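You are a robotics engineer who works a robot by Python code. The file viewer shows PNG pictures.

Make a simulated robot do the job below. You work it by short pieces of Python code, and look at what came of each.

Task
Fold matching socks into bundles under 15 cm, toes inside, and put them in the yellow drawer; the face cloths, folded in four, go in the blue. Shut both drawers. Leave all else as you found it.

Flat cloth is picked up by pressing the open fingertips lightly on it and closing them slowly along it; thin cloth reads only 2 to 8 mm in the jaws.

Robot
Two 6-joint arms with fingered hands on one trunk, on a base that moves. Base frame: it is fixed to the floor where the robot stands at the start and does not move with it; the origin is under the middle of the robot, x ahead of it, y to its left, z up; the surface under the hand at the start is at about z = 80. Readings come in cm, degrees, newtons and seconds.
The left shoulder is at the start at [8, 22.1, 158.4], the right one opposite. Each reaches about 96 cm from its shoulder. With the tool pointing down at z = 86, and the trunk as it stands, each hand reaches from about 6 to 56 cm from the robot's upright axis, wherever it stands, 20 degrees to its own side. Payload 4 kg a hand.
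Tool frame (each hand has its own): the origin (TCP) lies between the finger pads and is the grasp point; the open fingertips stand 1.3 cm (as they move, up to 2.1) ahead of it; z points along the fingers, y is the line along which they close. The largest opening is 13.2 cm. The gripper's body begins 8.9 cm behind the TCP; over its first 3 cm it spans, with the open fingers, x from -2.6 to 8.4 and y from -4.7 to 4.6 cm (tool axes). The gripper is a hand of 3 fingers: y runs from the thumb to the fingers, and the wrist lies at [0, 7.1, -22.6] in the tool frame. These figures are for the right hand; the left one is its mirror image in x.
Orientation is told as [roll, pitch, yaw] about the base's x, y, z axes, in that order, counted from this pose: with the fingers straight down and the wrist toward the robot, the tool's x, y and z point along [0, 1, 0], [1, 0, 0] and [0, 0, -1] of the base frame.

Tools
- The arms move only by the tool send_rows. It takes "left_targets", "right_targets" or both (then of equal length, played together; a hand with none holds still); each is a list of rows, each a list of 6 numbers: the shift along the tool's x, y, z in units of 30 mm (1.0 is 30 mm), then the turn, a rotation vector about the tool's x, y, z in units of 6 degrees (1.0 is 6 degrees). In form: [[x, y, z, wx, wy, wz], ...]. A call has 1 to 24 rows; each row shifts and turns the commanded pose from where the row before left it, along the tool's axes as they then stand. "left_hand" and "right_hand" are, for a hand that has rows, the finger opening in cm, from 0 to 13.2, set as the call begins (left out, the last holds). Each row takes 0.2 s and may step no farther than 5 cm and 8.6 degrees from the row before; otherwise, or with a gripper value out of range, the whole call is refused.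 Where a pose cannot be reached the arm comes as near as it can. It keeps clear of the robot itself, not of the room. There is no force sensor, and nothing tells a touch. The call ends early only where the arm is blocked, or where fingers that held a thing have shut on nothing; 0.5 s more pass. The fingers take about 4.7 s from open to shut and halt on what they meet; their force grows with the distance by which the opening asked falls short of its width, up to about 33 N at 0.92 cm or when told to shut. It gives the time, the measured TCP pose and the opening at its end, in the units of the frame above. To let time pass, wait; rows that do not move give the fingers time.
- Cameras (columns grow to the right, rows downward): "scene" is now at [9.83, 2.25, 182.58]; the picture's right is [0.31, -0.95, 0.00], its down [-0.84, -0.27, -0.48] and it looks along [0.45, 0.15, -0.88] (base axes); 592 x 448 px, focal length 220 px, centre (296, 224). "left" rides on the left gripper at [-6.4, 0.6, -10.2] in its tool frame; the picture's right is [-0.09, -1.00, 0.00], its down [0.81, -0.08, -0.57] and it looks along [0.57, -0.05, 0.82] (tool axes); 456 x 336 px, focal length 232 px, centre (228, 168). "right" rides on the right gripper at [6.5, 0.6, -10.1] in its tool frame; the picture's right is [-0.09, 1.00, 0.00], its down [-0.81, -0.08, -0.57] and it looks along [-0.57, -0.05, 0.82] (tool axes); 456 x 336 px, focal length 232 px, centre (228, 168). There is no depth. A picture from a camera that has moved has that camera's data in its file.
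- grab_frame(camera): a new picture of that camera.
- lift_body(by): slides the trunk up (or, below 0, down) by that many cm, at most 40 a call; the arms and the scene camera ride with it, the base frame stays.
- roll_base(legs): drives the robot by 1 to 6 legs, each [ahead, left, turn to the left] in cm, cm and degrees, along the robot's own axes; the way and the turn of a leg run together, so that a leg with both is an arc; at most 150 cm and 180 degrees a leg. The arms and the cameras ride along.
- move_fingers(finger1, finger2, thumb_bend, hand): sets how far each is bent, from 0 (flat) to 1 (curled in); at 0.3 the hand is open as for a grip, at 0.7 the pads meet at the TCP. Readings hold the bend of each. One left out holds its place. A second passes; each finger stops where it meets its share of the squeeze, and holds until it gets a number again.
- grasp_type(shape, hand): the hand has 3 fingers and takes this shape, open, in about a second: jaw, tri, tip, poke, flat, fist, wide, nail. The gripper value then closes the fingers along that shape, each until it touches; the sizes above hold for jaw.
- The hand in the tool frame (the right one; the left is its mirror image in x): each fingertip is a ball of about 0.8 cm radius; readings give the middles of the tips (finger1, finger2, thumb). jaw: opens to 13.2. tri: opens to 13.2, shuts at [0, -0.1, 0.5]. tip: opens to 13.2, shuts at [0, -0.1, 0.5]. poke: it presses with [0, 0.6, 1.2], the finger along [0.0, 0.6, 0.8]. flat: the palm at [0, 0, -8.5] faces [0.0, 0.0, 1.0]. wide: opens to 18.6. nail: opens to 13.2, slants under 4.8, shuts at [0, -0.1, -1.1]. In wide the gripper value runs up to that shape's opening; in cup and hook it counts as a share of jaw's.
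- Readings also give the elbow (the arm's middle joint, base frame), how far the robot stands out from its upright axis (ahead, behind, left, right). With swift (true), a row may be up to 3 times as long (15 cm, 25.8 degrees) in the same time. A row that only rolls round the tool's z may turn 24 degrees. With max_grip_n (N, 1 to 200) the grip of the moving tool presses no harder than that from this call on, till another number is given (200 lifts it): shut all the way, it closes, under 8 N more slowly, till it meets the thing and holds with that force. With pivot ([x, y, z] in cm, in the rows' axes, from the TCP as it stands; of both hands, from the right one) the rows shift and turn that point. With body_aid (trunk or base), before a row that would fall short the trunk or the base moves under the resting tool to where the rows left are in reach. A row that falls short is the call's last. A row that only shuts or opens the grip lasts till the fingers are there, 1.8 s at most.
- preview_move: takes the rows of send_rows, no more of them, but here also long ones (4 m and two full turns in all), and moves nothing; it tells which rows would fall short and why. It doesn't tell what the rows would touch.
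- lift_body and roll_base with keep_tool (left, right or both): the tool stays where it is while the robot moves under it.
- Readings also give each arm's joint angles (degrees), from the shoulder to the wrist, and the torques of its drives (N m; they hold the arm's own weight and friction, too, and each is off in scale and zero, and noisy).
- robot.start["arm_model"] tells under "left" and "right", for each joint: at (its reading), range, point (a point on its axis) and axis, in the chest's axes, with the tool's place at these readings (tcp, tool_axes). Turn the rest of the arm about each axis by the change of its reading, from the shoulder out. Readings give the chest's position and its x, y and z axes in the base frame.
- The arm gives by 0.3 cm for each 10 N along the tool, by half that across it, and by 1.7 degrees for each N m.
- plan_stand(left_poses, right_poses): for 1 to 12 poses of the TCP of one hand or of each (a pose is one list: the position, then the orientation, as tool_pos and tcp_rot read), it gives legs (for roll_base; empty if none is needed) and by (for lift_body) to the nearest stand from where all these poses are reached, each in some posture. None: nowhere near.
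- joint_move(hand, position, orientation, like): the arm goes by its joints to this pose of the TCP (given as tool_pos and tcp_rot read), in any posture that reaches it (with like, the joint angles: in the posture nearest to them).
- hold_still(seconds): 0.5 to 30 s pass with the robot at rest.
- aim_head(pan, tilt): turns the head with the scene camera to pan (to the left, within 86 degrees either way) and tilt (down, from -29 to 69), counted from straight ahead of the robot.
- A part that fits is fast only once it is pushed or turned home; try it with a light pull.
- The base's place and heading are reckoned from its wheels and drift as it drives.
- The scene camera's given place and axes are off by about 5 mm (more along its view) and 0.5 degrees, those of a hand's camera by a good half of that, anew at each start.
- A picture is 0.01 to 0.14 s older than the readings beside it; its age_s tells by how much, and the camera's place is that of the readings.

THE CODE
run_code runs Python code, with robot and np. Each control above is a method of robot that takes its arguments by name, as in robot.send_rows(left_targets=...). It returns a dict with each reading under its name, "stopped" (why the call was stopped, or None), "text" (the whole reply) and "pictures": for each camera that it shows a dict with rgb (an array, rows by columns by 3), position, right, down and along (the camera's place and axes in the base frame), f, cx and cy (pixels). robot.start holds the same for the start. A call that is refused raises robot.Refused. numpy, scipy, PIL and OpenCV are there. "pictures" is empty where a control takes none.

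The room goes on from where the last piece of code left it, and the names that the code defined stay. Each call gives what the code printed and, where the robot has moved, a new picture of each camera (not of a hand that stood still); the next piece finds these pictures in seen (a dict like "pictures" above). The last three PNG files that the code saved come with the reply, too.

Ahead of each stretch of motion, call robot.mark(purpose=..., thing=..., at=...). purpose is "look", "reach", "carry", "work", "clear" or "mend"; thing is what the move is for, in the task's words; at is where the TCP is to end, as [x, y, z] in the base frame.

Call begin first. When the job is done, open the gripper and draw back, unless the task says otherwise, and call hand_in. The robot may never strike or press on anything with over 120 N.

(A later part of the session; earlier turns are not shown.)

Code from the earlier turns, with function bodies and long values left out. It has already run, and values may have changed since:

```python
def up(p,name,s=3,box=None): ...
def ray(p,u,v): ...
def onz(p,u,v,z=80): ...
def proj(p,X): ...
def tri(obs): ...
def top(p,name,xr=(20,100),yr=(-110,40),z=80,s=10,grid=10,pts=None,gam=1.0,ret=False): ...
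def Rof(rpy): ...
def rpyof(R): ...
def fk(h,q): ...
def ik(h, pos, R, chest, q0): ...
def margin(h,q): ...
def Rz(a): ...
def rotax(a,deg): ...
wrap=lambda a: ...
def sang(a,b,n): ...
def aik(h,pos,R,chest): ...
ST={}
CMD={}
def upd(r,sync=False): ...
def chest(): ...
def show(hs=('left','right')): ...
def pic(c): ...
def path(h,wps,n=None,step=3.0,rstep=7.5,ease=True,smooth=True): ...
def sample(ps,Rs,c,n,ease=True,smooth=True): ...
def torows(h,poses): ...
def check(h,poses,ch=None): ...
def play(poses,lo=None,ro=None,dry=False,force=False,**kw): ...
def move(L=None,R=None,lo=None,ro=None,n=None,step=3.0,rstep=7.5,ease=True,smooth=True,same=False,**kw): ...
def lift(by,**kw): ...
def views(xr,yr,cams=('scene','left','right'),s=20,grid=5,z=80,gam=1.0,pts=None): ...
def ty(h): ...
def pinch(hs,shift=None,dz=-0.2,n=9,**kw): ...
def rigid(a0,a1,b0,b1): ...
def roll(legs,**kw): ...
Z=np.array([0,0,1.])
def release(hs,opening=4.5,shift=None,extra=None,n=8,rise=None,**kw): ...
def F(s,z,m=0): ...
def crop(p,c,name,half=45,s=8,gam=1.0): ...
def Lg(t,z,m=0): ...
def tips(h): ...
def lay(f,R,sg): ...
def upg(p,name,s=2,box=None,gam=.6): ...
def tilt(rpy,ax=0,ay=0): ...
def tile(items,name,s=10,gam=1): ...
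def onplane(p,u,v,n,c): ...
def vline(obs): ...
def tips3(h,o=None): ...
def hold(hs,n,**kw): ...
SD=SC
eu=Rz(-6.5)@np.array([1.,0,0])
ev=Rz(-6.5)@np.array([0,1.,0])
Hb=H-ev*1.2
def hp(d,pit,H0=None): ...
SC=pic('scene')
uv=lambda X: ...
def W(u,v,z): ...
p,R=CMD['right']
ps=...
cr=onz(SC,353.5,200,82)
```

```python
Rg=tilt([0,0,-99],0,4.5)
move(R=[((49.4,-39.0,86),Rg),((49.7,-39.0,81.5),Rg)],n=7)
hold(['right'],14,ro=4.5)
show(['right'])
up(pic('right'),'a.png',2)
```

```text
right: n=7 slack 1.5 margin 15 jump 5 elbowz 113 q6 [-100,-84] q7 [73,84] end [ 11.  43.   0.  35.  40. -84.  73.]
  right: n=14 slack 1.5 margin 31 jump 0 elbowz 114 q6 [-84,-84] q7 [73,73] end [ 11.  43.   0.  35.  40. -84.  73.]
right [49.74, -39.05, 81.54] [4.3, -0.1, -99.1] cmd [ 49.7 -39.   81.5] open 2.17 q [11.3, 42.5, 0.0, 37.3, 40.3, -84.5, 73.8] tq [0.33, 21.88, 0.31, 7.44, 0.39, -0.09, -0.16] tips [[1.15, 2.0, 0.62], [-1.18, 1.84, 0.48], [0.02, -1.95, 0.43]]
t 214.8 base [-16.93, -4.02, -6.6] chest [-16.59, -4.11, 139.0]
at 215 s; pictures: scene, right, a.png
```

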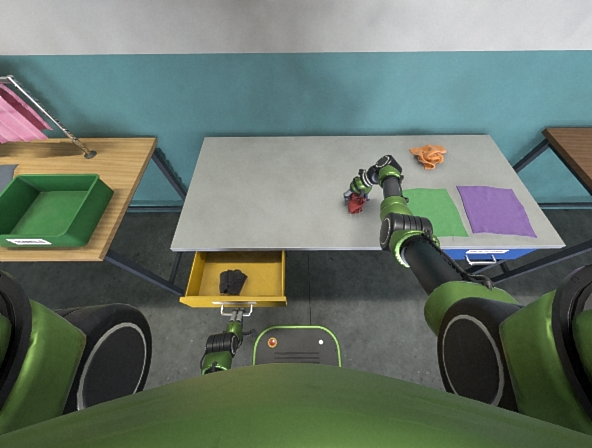

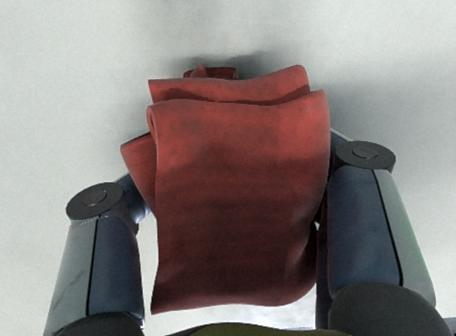

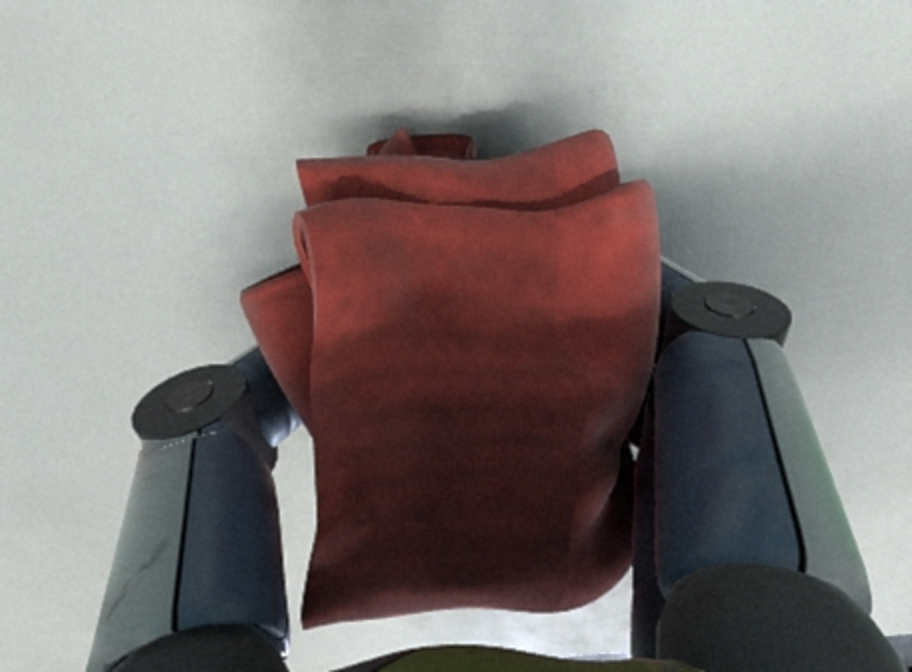

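```python
robot.mark(purpose="carry", thing="red sock bundle", at=W(20.7,8.3,67).round(1).tolist())
Rd=Rof([0,0,-97])
move(R=[((48.5,-38.3,86.5),Rg),((43,-29,90),Rg),((29,-7,89.5),Rd),(W(21,7.5,83),Rd),(W(20.7,8.3,76),Rd),(W(20.7,8.3,67.1),Rd)],step=3.3)
show(['right'])
up(pic('right'),'a.png',2)
```

```text
right: n=24 slack 2.9 margin 15 jump 10 elbowz 102 q6 [-100,-49] q7 [77,134] end [-45.   9.   0.  66.  36. -49. 118.]
right [21.45, 5.84, 67.18] [-0.1, 0.0, -97.2] cmd [21.51  5.9  67.1 ] open 2.15 q [-45.4, 8.0, 0.0, 66.8, 36.0, -49.7, 118.4] tq [0.25, 12.33, 0.27, 7.45, 0.29, 0.33, -0.21] tips [[1.15, 2.0, 0.62], [-1.21, 1.83, 0.44], [0.02, -1.95, 0.43]]
t 220.2 base [-16.93, -4.02, -6.6] chest [-16.7, -4.01, 139.0]
at 220 s; pictures: scene, right, a.png
```

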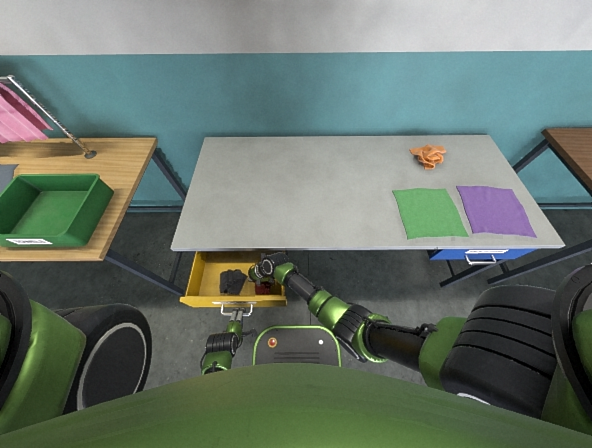

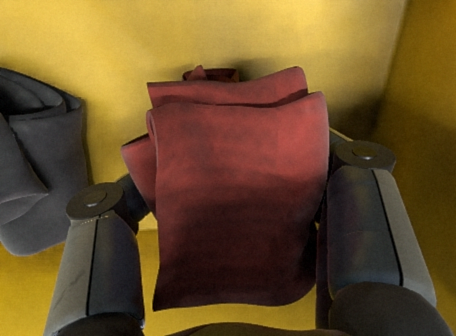

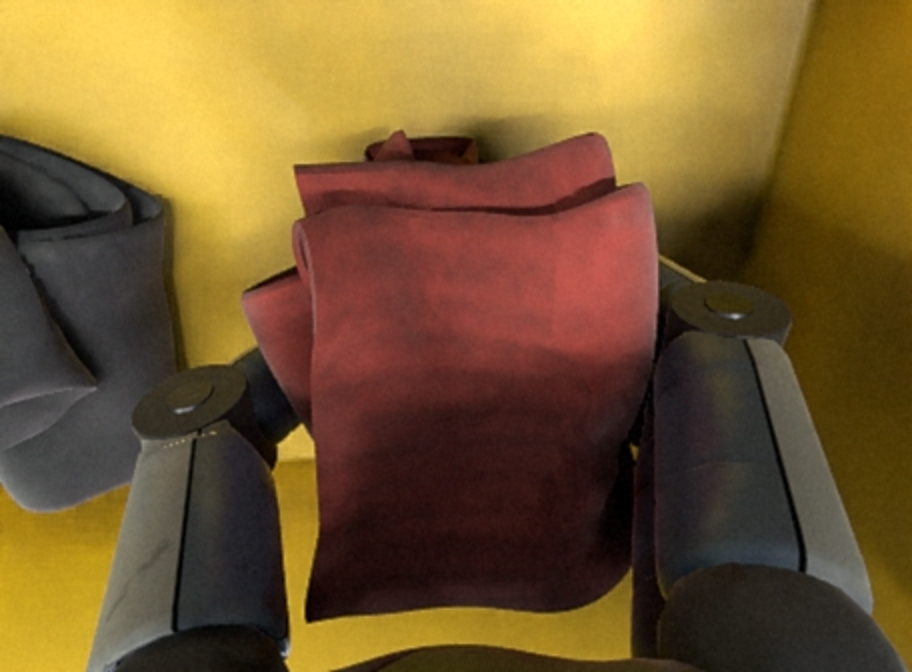

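```python
robot.mark(purpose="clear", thing="red sock bundle", at=W(20.7,8.3,81).round(1).tolist())
p,R=CMD['right']
ps=[(p-Z*.15*min(1,i/2),R) for i in range(1,14)]+[(p+Z*dz,R) for dz in(.6,2.2,4.5,7,9.5,12,13.5)]
play({'right':ps},ro=10.3)
show(['right'])
V=views((10,37),(-7,28),s=28,z=66.8,gam=.7,cams=('right',))
upg(pic('right'),'a.png',3,(0,0,380,230),gam=.7)
```

```text
right: n=20 slack 7.5 margin 39 jump 5 elbowz 102 q6 [-70,-49] q7 [117,133] end [-45.   5.   0.  93.  29. -70. 133.]
right [21.44, 5.86, 80.65] [-0.1, 0.0, -97.2] cmd [21.51  5.9  80.6 ] open 10.4 q [-45.4, 4.3, 0.0, 94.3, 28.5, -69.9, 133.0] tq [1.01, 11.34, 0.37, 8.58, 0.3, 0.29, -0.21] tips [[1.23, 5.93, 0.54], [-1.19, 5.89, 0.51], [-0.05, -6.01, 0.44]]
t 225.6 base [-16.93, -4.02, -6.6] chest [-16.71, -4.01, 139.0]
at 226 s; pictures: scene, right, v_right.png, a.png
```

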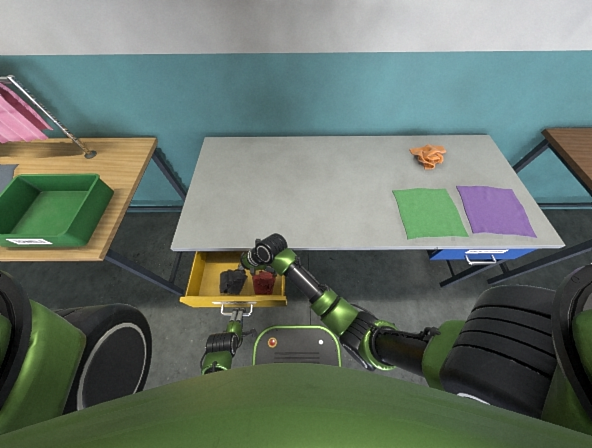

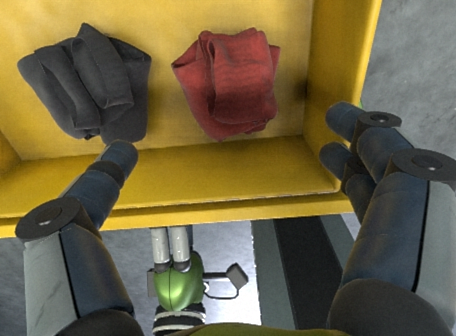

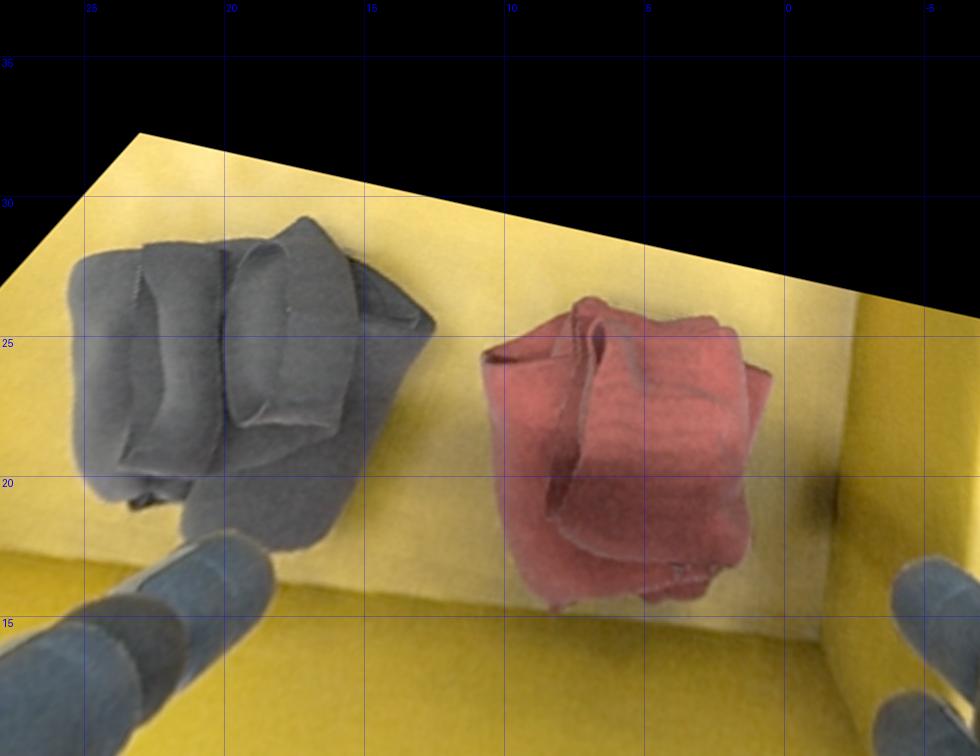

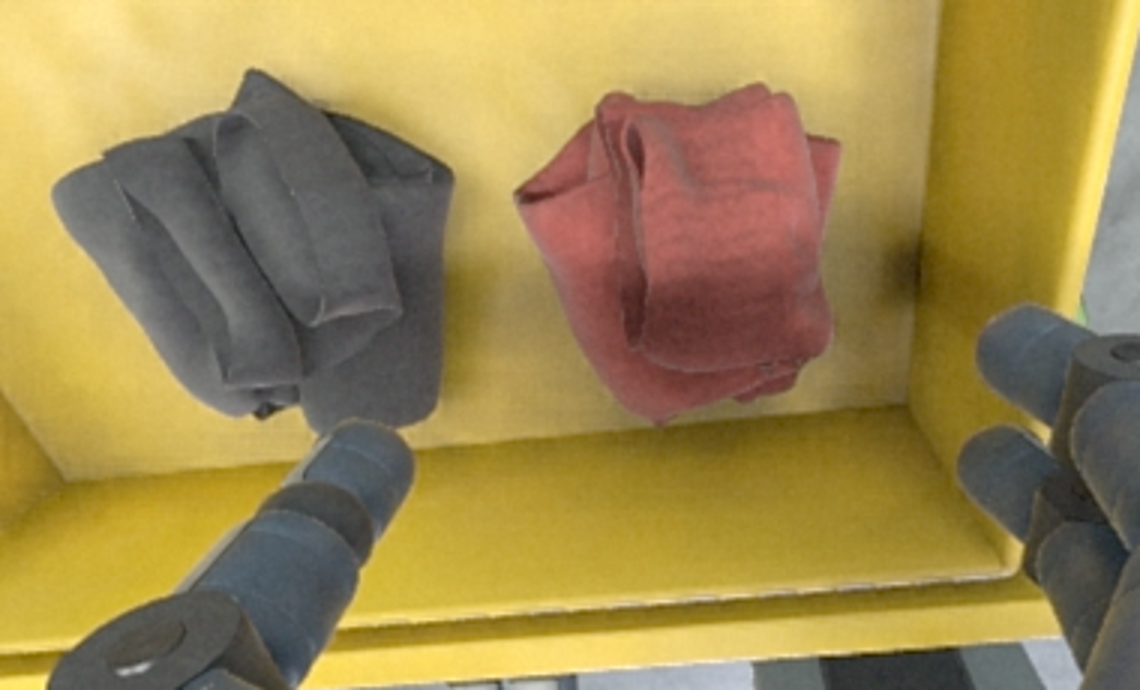

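```python
robot.mark(purpose="work", thing="yellow drawer", at=(Hb+eu*2.6).round(1).tolist())
move(L=[hp(14,-62),hp(7,-75),hp(-1.4,-81)],R=[(W(20,-3,84),Rof([0,-12,-70])),(W(20,-14,84),Rof([0,-30,-30]))],ro=4.5,step=1.3)
show()
print('TCP u',np.array(ST['left_tool_pos'])@eu,'cmd',CMD['left'][0]@eu)
SC=pic('scene');tile([(SC,(180,235,300,290)),(SD,(180,235,300,290))],'b.png',s=9)
```

```text
left: n=19 slack 9.7 margin 23 jump 3 elbowz 102 q6 [-47,-14] q7 [-6,-5] end [  1. -18.   0.  72.   4. -14.  -5.]
  right: n=19 slack 17.8 margin 4 jump 6 elbowz 101 q6 [-111,-72] q7 [60,131] end [ -34.  -14.    0.  119.    9. -111.   60.]
left [31.65, 12.94, 68.43] [-1.4, -80.6, -5.2] cmd [32.33 12.86 68.75] open 0.0 q [1.3, -18.6, 0.0, 72.7, 4.1, -13.5, -4.8] tq [1.71, 15.5, 1.44, 12.2, 0.13, 3.18, -0.12] tips [[-1.13, -0.14, 0.1], [1.25, -0.08, 0.04], [-0.02, 0.25, -0.11]]
right [18.31, -16.25, 83.98] [0.0, -29.9, -30.1] cmd [ 18.29 -16.17  84.  ] open 4.42 q [-34.2, -14.1, 0.0, 119.4, 9.1, -110.5, 60.6] tq [0.04, 4.54, 0.33, 7.78, -0.15, 0.06, -0.12] tips [[1.16, 3.06, 0.51], [-1.24, 2.98, 0.47], [-0.01, -3.08, 0.38]]
t 230.9 base [-16.93, -4.02, -6.6] chest [-16.82, -4.06, 138.99]
TCP u 29.98169964600728 cmd 30.668264200120596
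at 231 s; pictures: scene, right, left, b.png
```

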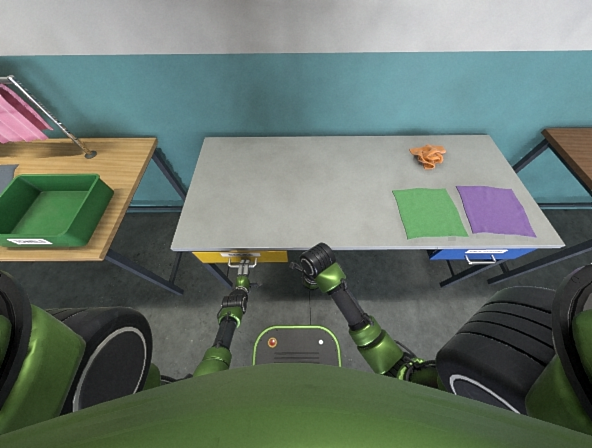

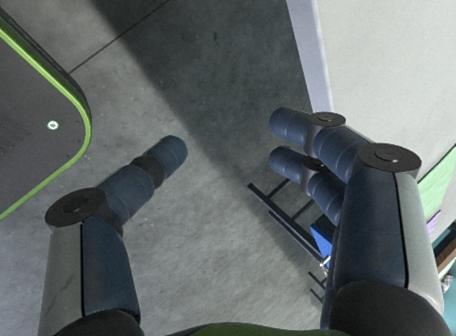

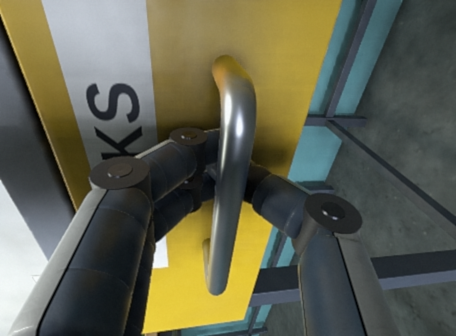

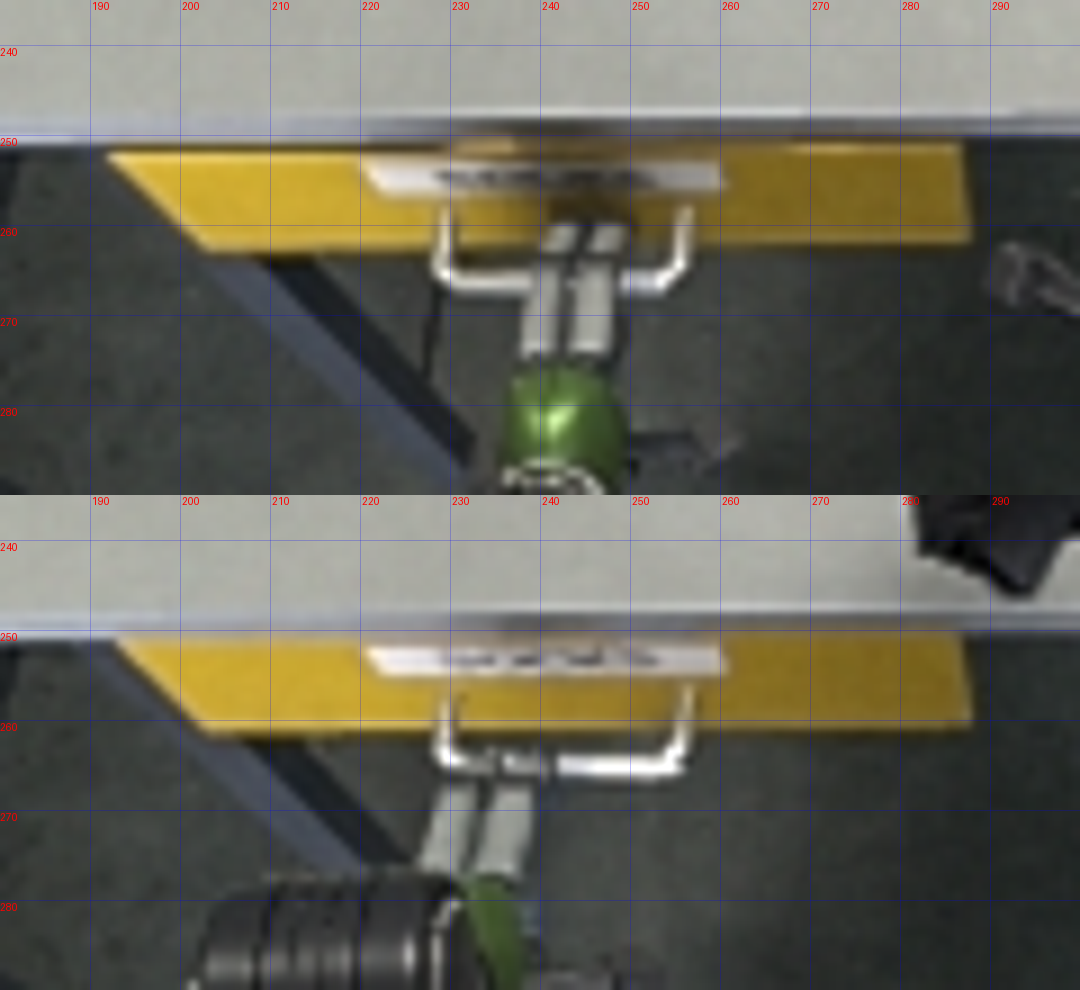

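```python
move(L=[(CMD['left'][0]+eu*1.05,None)],n=3)
show(['left'])
print('TCP u',np.array(ST['left_tool_pos'])@eu,'cmd',CMD['left'][0]@eu)
SC=pic('scene');tile([(SC,(180,235,300,290)),(SD,(180,235,300,290))],'b.png',s=9)
```

```text
left: n=3 slack 9.3 margin 49 jump 0 elbowz 102 q6 [-14,-14] q7 [-5,-5] end [  2. -16.   0.  71.   4. -14.  -5.]
left [32.38, 12.85, 68.49] [-1.3, -80.6, -5.2] cmd [33.38 12.74 68.75] open 0.0 q [1.3, -17.5, 0.0, 72.0, 3.8, -13.9, -4.5] tq [1.24, 18.84, 1.62, 12.97, -0.11, 3.17, -0.04] tips [[-1.15, 0.03, 0.16], [1.13, 0.15, 0.06], [-0.02, 0.12, -0.11]]
t 232.2 base [-16.94, -4.01, -6.6] chest [-16.99, -4.05, 139.0]
TCP u 30.717195389890307 cmd 31.718264200120597
at 232 s; pictures: scene, left, b.png
```

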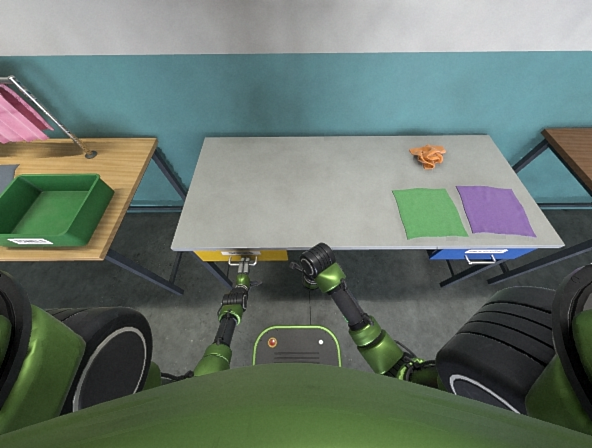

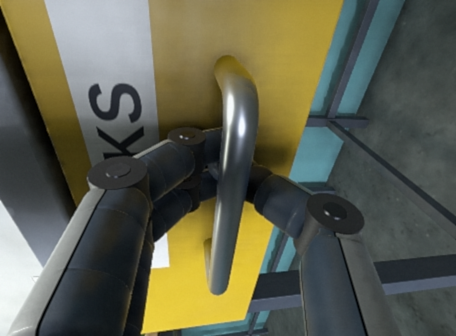

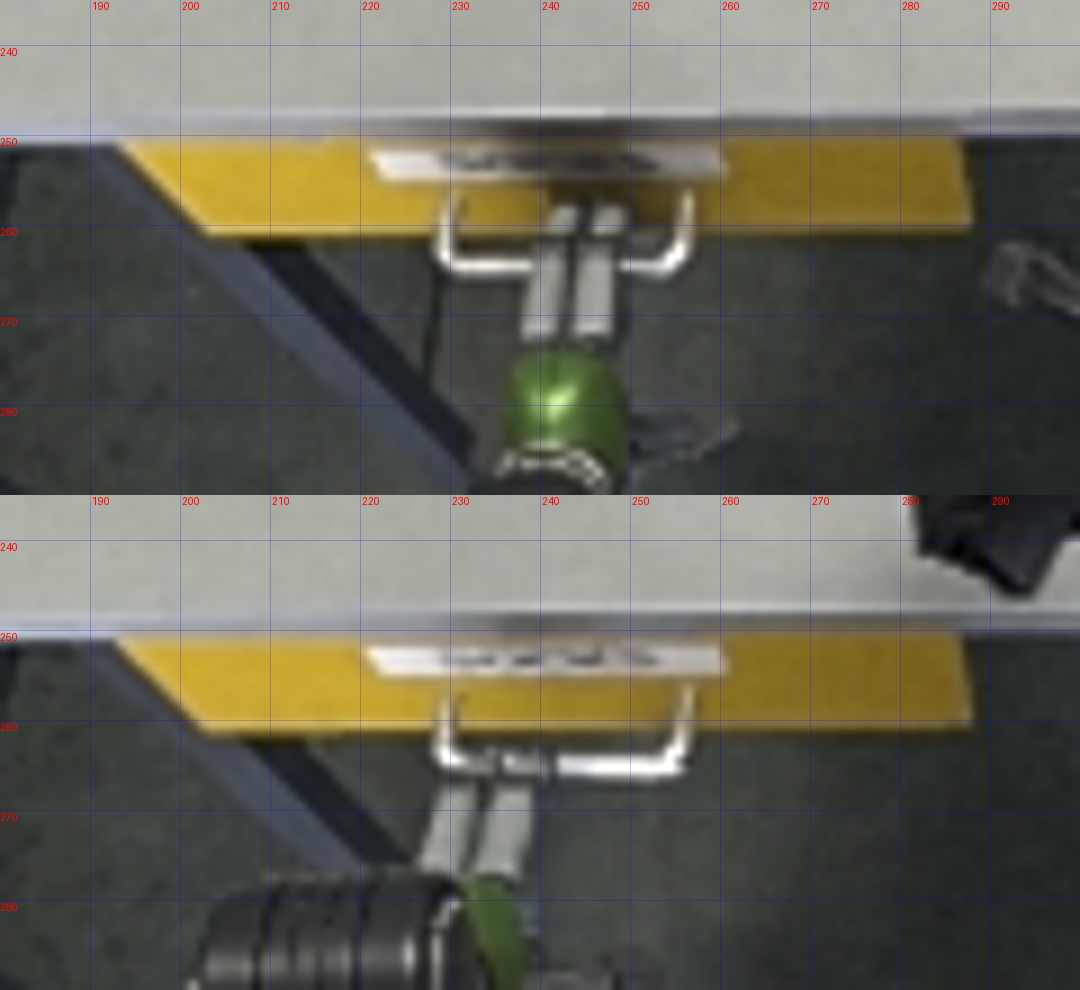

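```python
robot.mark(purpose="clear", thing="yellow drawer", at=W(20,17,73).round(1).tolist())
p,R=CMD['left'];p1=p-eu*2.3
ps=[(p-eu*1.2,R),(p1,R)]+[(p1,R)]*4
CMDsave=CMD['left'];CMD['left']=ps[-1]
w=path('left',[(p1-eu*4+Z*.5,Rof([0,-76,-6.5])),(W(19.5,17.5,73),Rof([0,-35,-6.5]))],step=2.4)
CMD['left']=CMDsave
play({'left':ps+sample(*w,10)},lo=4.5)
show(['left'])
SC=pic('scene');tile([(SC,(180,235,300,290)),(SD,(180,235,300,290))],'b.png',s=9)
print(uv(np.array(ST['chest position'])))
for nm,px in(('g',[(392.3,190.7),(446.2,188.8),(469,236.8),(407.7,239.6)]),('p',[(456.2,185.8),(512.3,189.4),(537,237.5),(472.7,233.2)])):
    print(nm,[uv(onz(SD,*q,80.1))[:2].tolist() for q in px])
print('right end',uv(onz(SD,565,245,80)),'foot',uv(onz(SD,441,284,3)))
```

```text
left: n=16 slack 9.6 margin 27 jump 10 elbowz 102 q6 [-88,-13] q7 [-6,-4] end [  4. -25.   0. 108.  -0. -88.  -4.]
left [21.38, 15.16, 72.99] [-0.2, -35.1, -6.3] cmd [21.36 15.18 73.  ] open 4.55 q [4.1, -25.8, 0.0, 108.6, -0.2, -87.6, -4.0] tq [1.51, 0.65, 1.48, 7.47, -0.05, 0.1, -0.03] tips [[-1.27, 3.14, 0.52], [1.22, 3.09, 0.56], [-0.03, -3.27, 0.39]]
t 236.1 base [-16.93, -4.02, -6.6] chest [-16.74, -4.09, 139.0]
[-16.2  -6.  139. ]
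g [[60.0, -52.3], [61.2, -78.5], [35.3, -79.3], [34.1, -53.0]]
p [[63.0, -84.0], [60.7, -110.2], [34.9, -107.9], [37.0, -81.6]]
right end [  31.5 -117.8   80. ] foot [  35.5 -111.7    3. ]
at 236 s; pictures: scene, left, b.png
```

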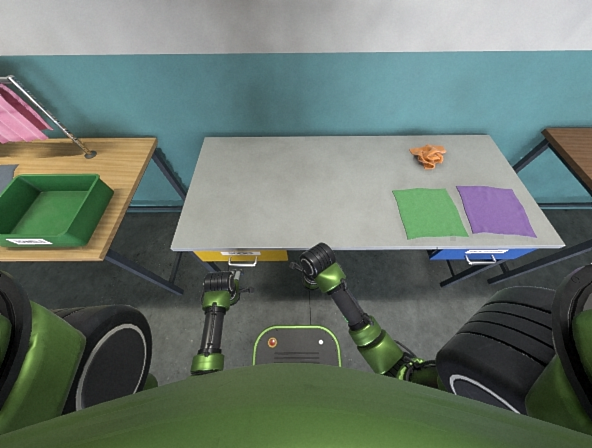

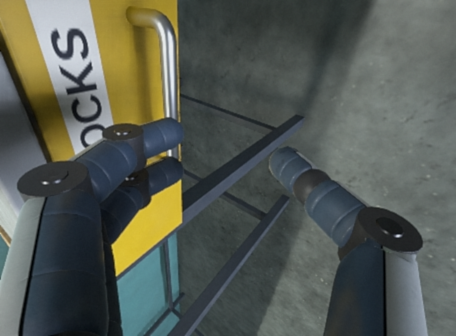

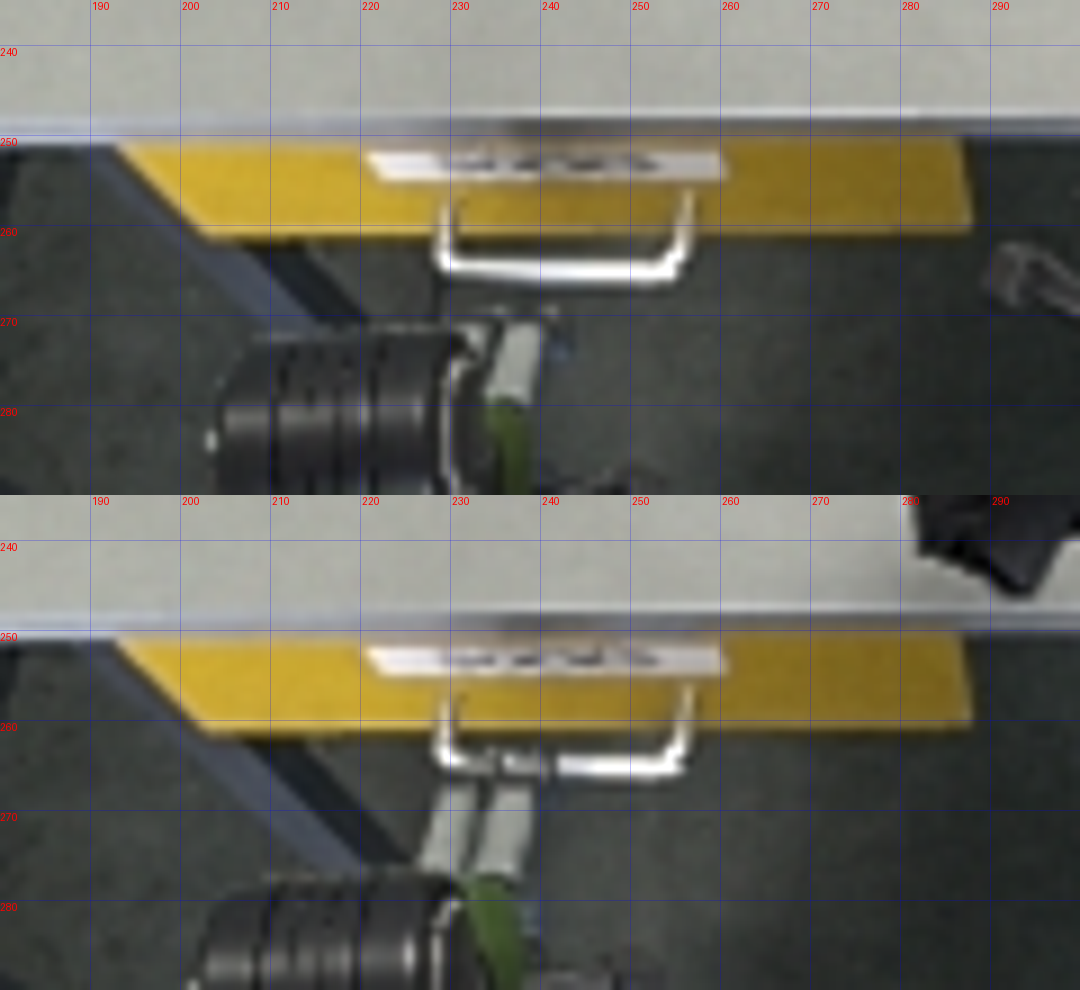

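```python
for bu in(2,5,8):
  for cz in(158.4,154):
    c=(*W(bu,-81,0)[:2],cz,-6.5);out=[]
    for h,v in(('left',-55),('right',-76.6),('left',-85.2),('right',-106.8)):
        for u,z,pit in((48.5,86,0),(48.5,81.3,0),(53,95.5,-20),(38,82,-28)):
            s=aik(h,W(u,v,z),Rof([0,pit,-6.5]),c)[0];out.append(f'{s[2]:.1f}/{s[0][5]:.0f}')
    print(bu,cz,out)
```

```text
2 158.4 ['4.1/-109', '0.6/-94', '14.2/-112', '13.6/-80', '-0.8/-89', '-4.1/-87', '8.5/-105', '7.9/-77', '-0.6/-89', '-3.9/-87', '8.7/-105', '8.1/-77', '4.2/-110', '0.7/-95', '14.2/-112', '13.6/-81']
2 154 ['7.3/-119', '3.9/-109', '17.1/-119', '17.5/-88', '2.2/-106', '-1.0/-89', '11.1/-112', '11.5/-85', '2.3/-106', '-0.8/-89', '11.3/-112', '11.7/-86', '7.4/-119', '4.0/-109', '17.1/-119', '17.6/-88']
5 158.4 ['6.1/-112', '2.5/-100', '16.3/-113', '14.7/-79', '1.1/-97', '-2.3/-85', '10.4/-106', '9.0/-77', '1.3/-98', '-2.1/-85', '10.6/-106', '9.2/-77', '6.2/-112', '2.6/-101', '16.4/-113', '14.8/-79']
5 154 ['9.4/-121', '5.9/-111', '19.3/-120', '18.8/-87', '4.1/-109', '0.9/-96', '13.2/-113', '12.7/-85', '4.3/-109', '1.0/-97', '13.4/-114', '12.9/-85', '9.5/-121', '6.0/-112', '19.4/-120', '18.9/-87']
8 158.4 ['8.0/-114', '4.3/-103', '18.4/-113', '15.8/-78', '2.9/-101', '-0.6/-83', '12.3/-107', '9.9/-77', '3.0/-102', '-0.4/-83', '12.5/-107', '10.1/-77', '8.1/-114', '4.4/-104', '18.5/-113', '15.8/-78']
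8 154 ['11.4/-122', '7.8/-113', '21.5/-121', '19.9/-85', '6.0/-111', '2.6/-101', '15.1/-114', '13.7/-84', '6.1/-111', '2.8/-101', '15.3/-114', '13.9/-84', '11.5/-122', '7.9/-113', '21.6/-121', '20.0/-85']
at 236 s; pictures: none, as the robot has not moved
```

```python
robot.mark(purpose="reach", thing="green face cloth", at=W(47.5,-55,86).round(1).tolist())
lift(18.5)
roll([[20.5,-60.5,0]])
show();print(uv(np.array(ST['chest position'])))
SC=pic('scene')
def topuv(p,name,ur,vr,z=80,s=16,grid=5,pts=None,gam=1):
    q=dict(p);M=np.array([eu,ev,Z])
    for k in('position','right','down','along'): q[k]=M@np.array(p[k])
    top(q,name,xr=ur,yr=vr,z=z,s=s,grid=grid,gam=gam,pts=[M@np.array(a) for a in pts] if pts is not None else None)
topuv(SC,'a.png',(25,100),(-120,-45),z=80.1,s=14)
crop(SC,W(85,-78,82),'b.png',half=25,s=14)
```

```text
left [34.76, -47.86, 91.45] [0.2, -35.0, -6.3] cmd [ 34.76 -47.86  91.45] open 4.55 q [4.0, -25.7, 0.0, 108.4, -0.3, -87.6, -3.9] tq [2.44, -0.43, 1.41, 7.46, -0.09, 0.23, -0.14] tips [[-1.27, 3.14, 0.52], [1.22, 3.09, 0.56], [-0.03, -3.27, 0.39]]
right [31.8, -79.32, 102.41] [0.1, -29.7, -29.9] cmd [ 31.8  -79.32 102.41] open 4.42 q [-34.3, -14.1, 0.0, 119.4, 9.1, -110.5, 60.6] tq [-0.1, 4.25, 0.48, 8.16, -0.12, 0.01, -0.1] tips [[1.16, 3.06, 0.51], [-1.24, 2.98, 0.47], [-0.01, -3.08, 0.38]]
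t 242.5 base [-3.78, -66.89, -6.3] chest [-3.3, -67.47, 157.51]
[  4.4 -67.4 157.5]
at 242 s; pictures: scene, right, left, a.png, b.png
```

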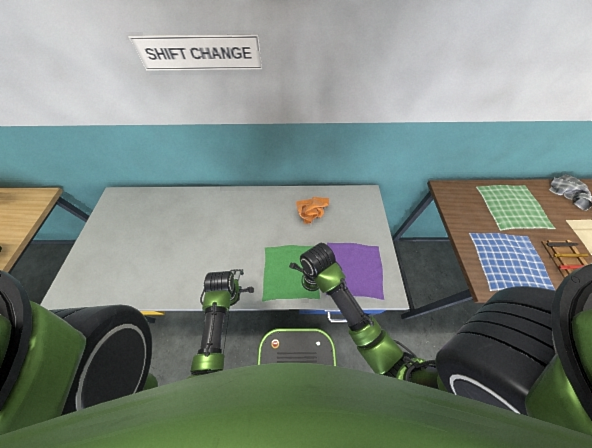

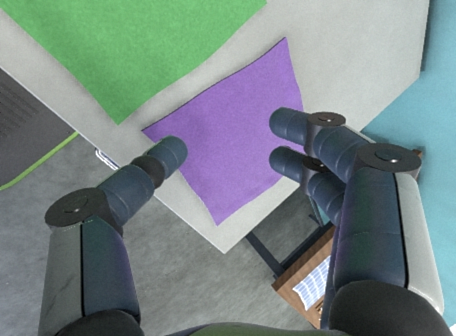

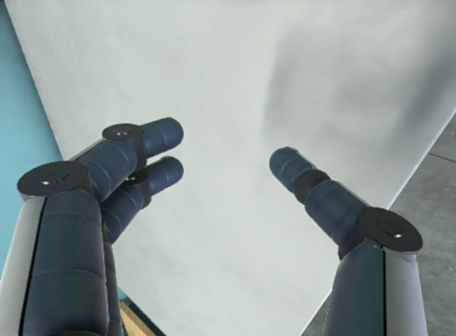

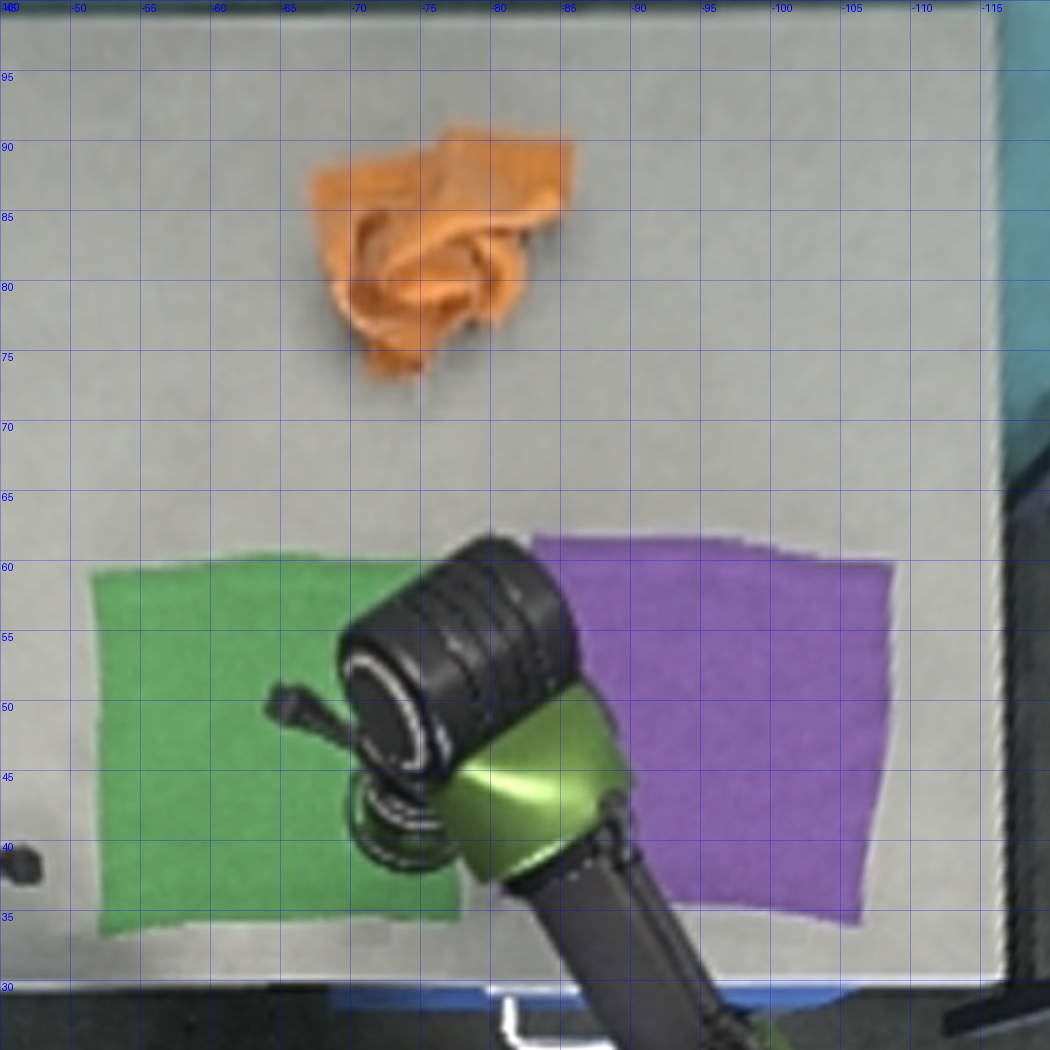

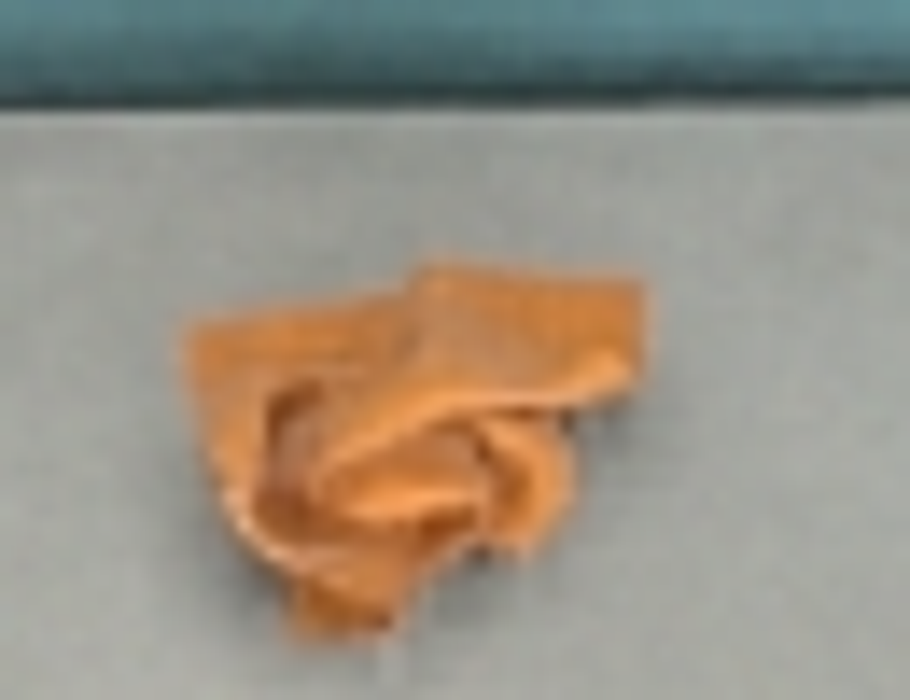

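```python
def at(h,p,R):
    # camera pose for a tool pose
    c=seen[h];R0_=Rof(ST[h+'_tcp_rot']);p0=np.array(ST[h+'_tool_pos']);q=dict(c)
    q['position']=p+R@R0_.T@(c['position']-p0)
    for k in('right','down','along'): q[k]=R@R0_.T@c[k]
    return q
for pit,yaw,z,u in((-35,-6.5,93,47),(-45,0,93,50),(-45,5,95,52)):
    q=at('right',W(u,-75.5,z),Rof([0,pit,yaw]))
    print(pit,yaw,proj(q,[W(73,-73,81),W(88,-67,81),W(90,-86,81),W(80,-76,86)]).round(0).tolist())
```

```text
-35 -6.5 [[336.0, 30.0], [408.0, -33.0], [379.0, 96.0], [398.0, 49.0]]
-45 0 [[284.0, 57.0], [340.0, 10.0], [323.0, 119.0], [337.0, 78.0]]
-45 5 [[263.0, 72.0], [321.0, 32.0], [305.0, 135.0], [315.0, 95.0]]
at 242 s; pictures: none, as the robot has not moved
```

```python
robot.mark(purpose="reach", thing="green face cloth", at=W(47.5,-54.3,81.4).round(1).tolist())
move(L=[(W(46.5,-53.5,88),Rof([0,-14,-5]))],R=[(W(50,-76,93),Rof([0,-43,-1]))],lo=3.4,ro=3.4,step=2.6)
show()
RC=pic('right');up(RC,'a.png',6,(260,0,400,140));up(RC,'b.png',2)
```

```text
left: n=7 slack 13.1 margin 8 jump 5 elbowz 120 q6 [-107,-91] q7 [-1,15] end [ -13.   -0.    0.   82.    6. -107.   15.]
  right: n=7 slack 19.2 margin 7 jump 7 elbowz 120 q6 [-108,-84] q7 [19,56] end [-24. -11.   0.  98.  -1. -84.  19.]
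left [40.19, -58.2, 87.94] [-0.3, -13.9, -5.0] cmd [ 40.14 -58.42  88.  ] open 3.35 q [-13.1, -0.7, 0.0, 83.0, 6.9, -107.4, 15.0] tq [1.97, 10.65, 1.61, 6.52, 0.05, -0.08, -0.15] tips [[-1.22, 2.46, 0.63], [1.19, 2.47, 0.54], [-0.07, -2.63, 0.4]]
right [40.99, -80.97, 93.09] [0.0, -43.1, -1.3] cmd [ 41.08 -81.17  93.  ] open 3.4 q [-24.0, -11.8, 0.0, 98.8, -1.0, -84.0, 19.0] tq [0.14, 5.24, 0.38, 8.61, -0.21, 0.1, -0.1] tips [[1.14, 2.5, 0.49], [-1.17, 2.46, 0.5], [0.0, -2.55, 0.36]]
t 245.4 base [-3.8, -66.52, -6.5] chest [-3.3, -67.01, 157.51]
at 245 s; pictures: scene, right, left, a.png, b.png
```

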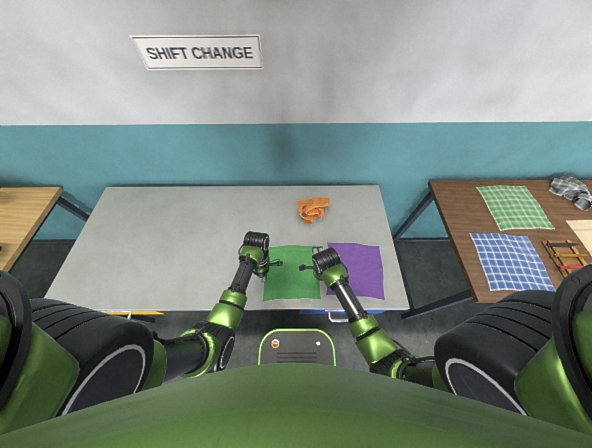

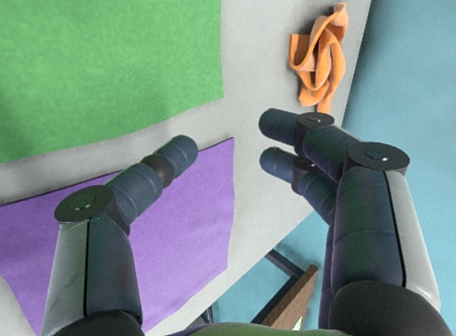

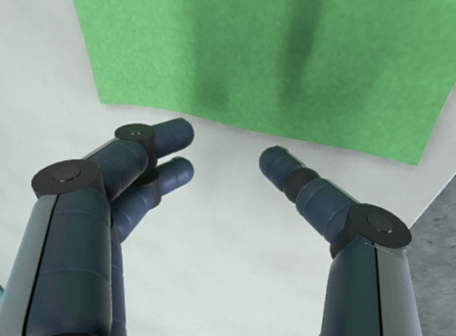

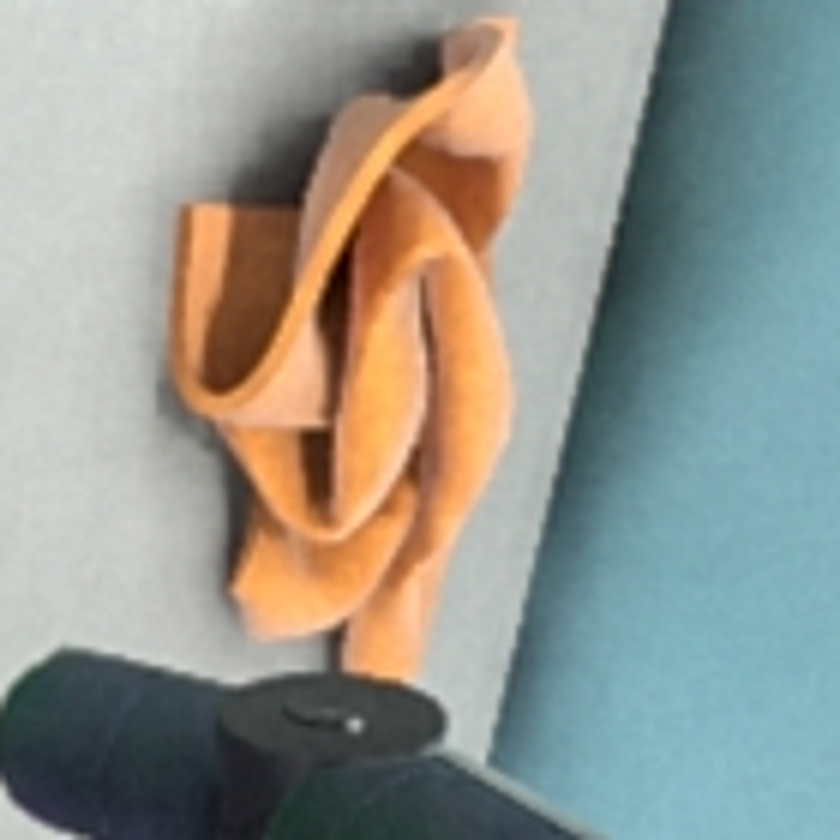

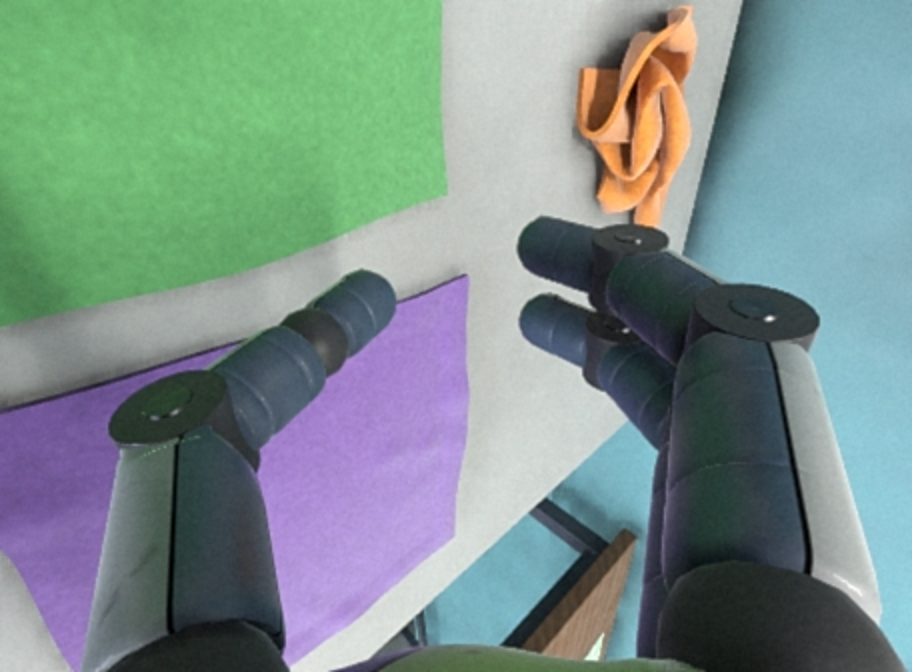

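```python
def viewsuv(ur,vr,cams=('scene','left','right'),s=22,z=80.15,pts=None,gam=1,grid=5):
    V={}
    for c in cams:
        V[c]=pic(c);topuv(V[c],f'v_{c}.png',ur,vr,z=z,s=s,pts=pts,gam=gam,grid=grid)
    return V
V=viewsuv((28,66),(-90,-46))
```

```text
at 245 s; pictures: v_scene.png, v_left.png, v_right.png
```

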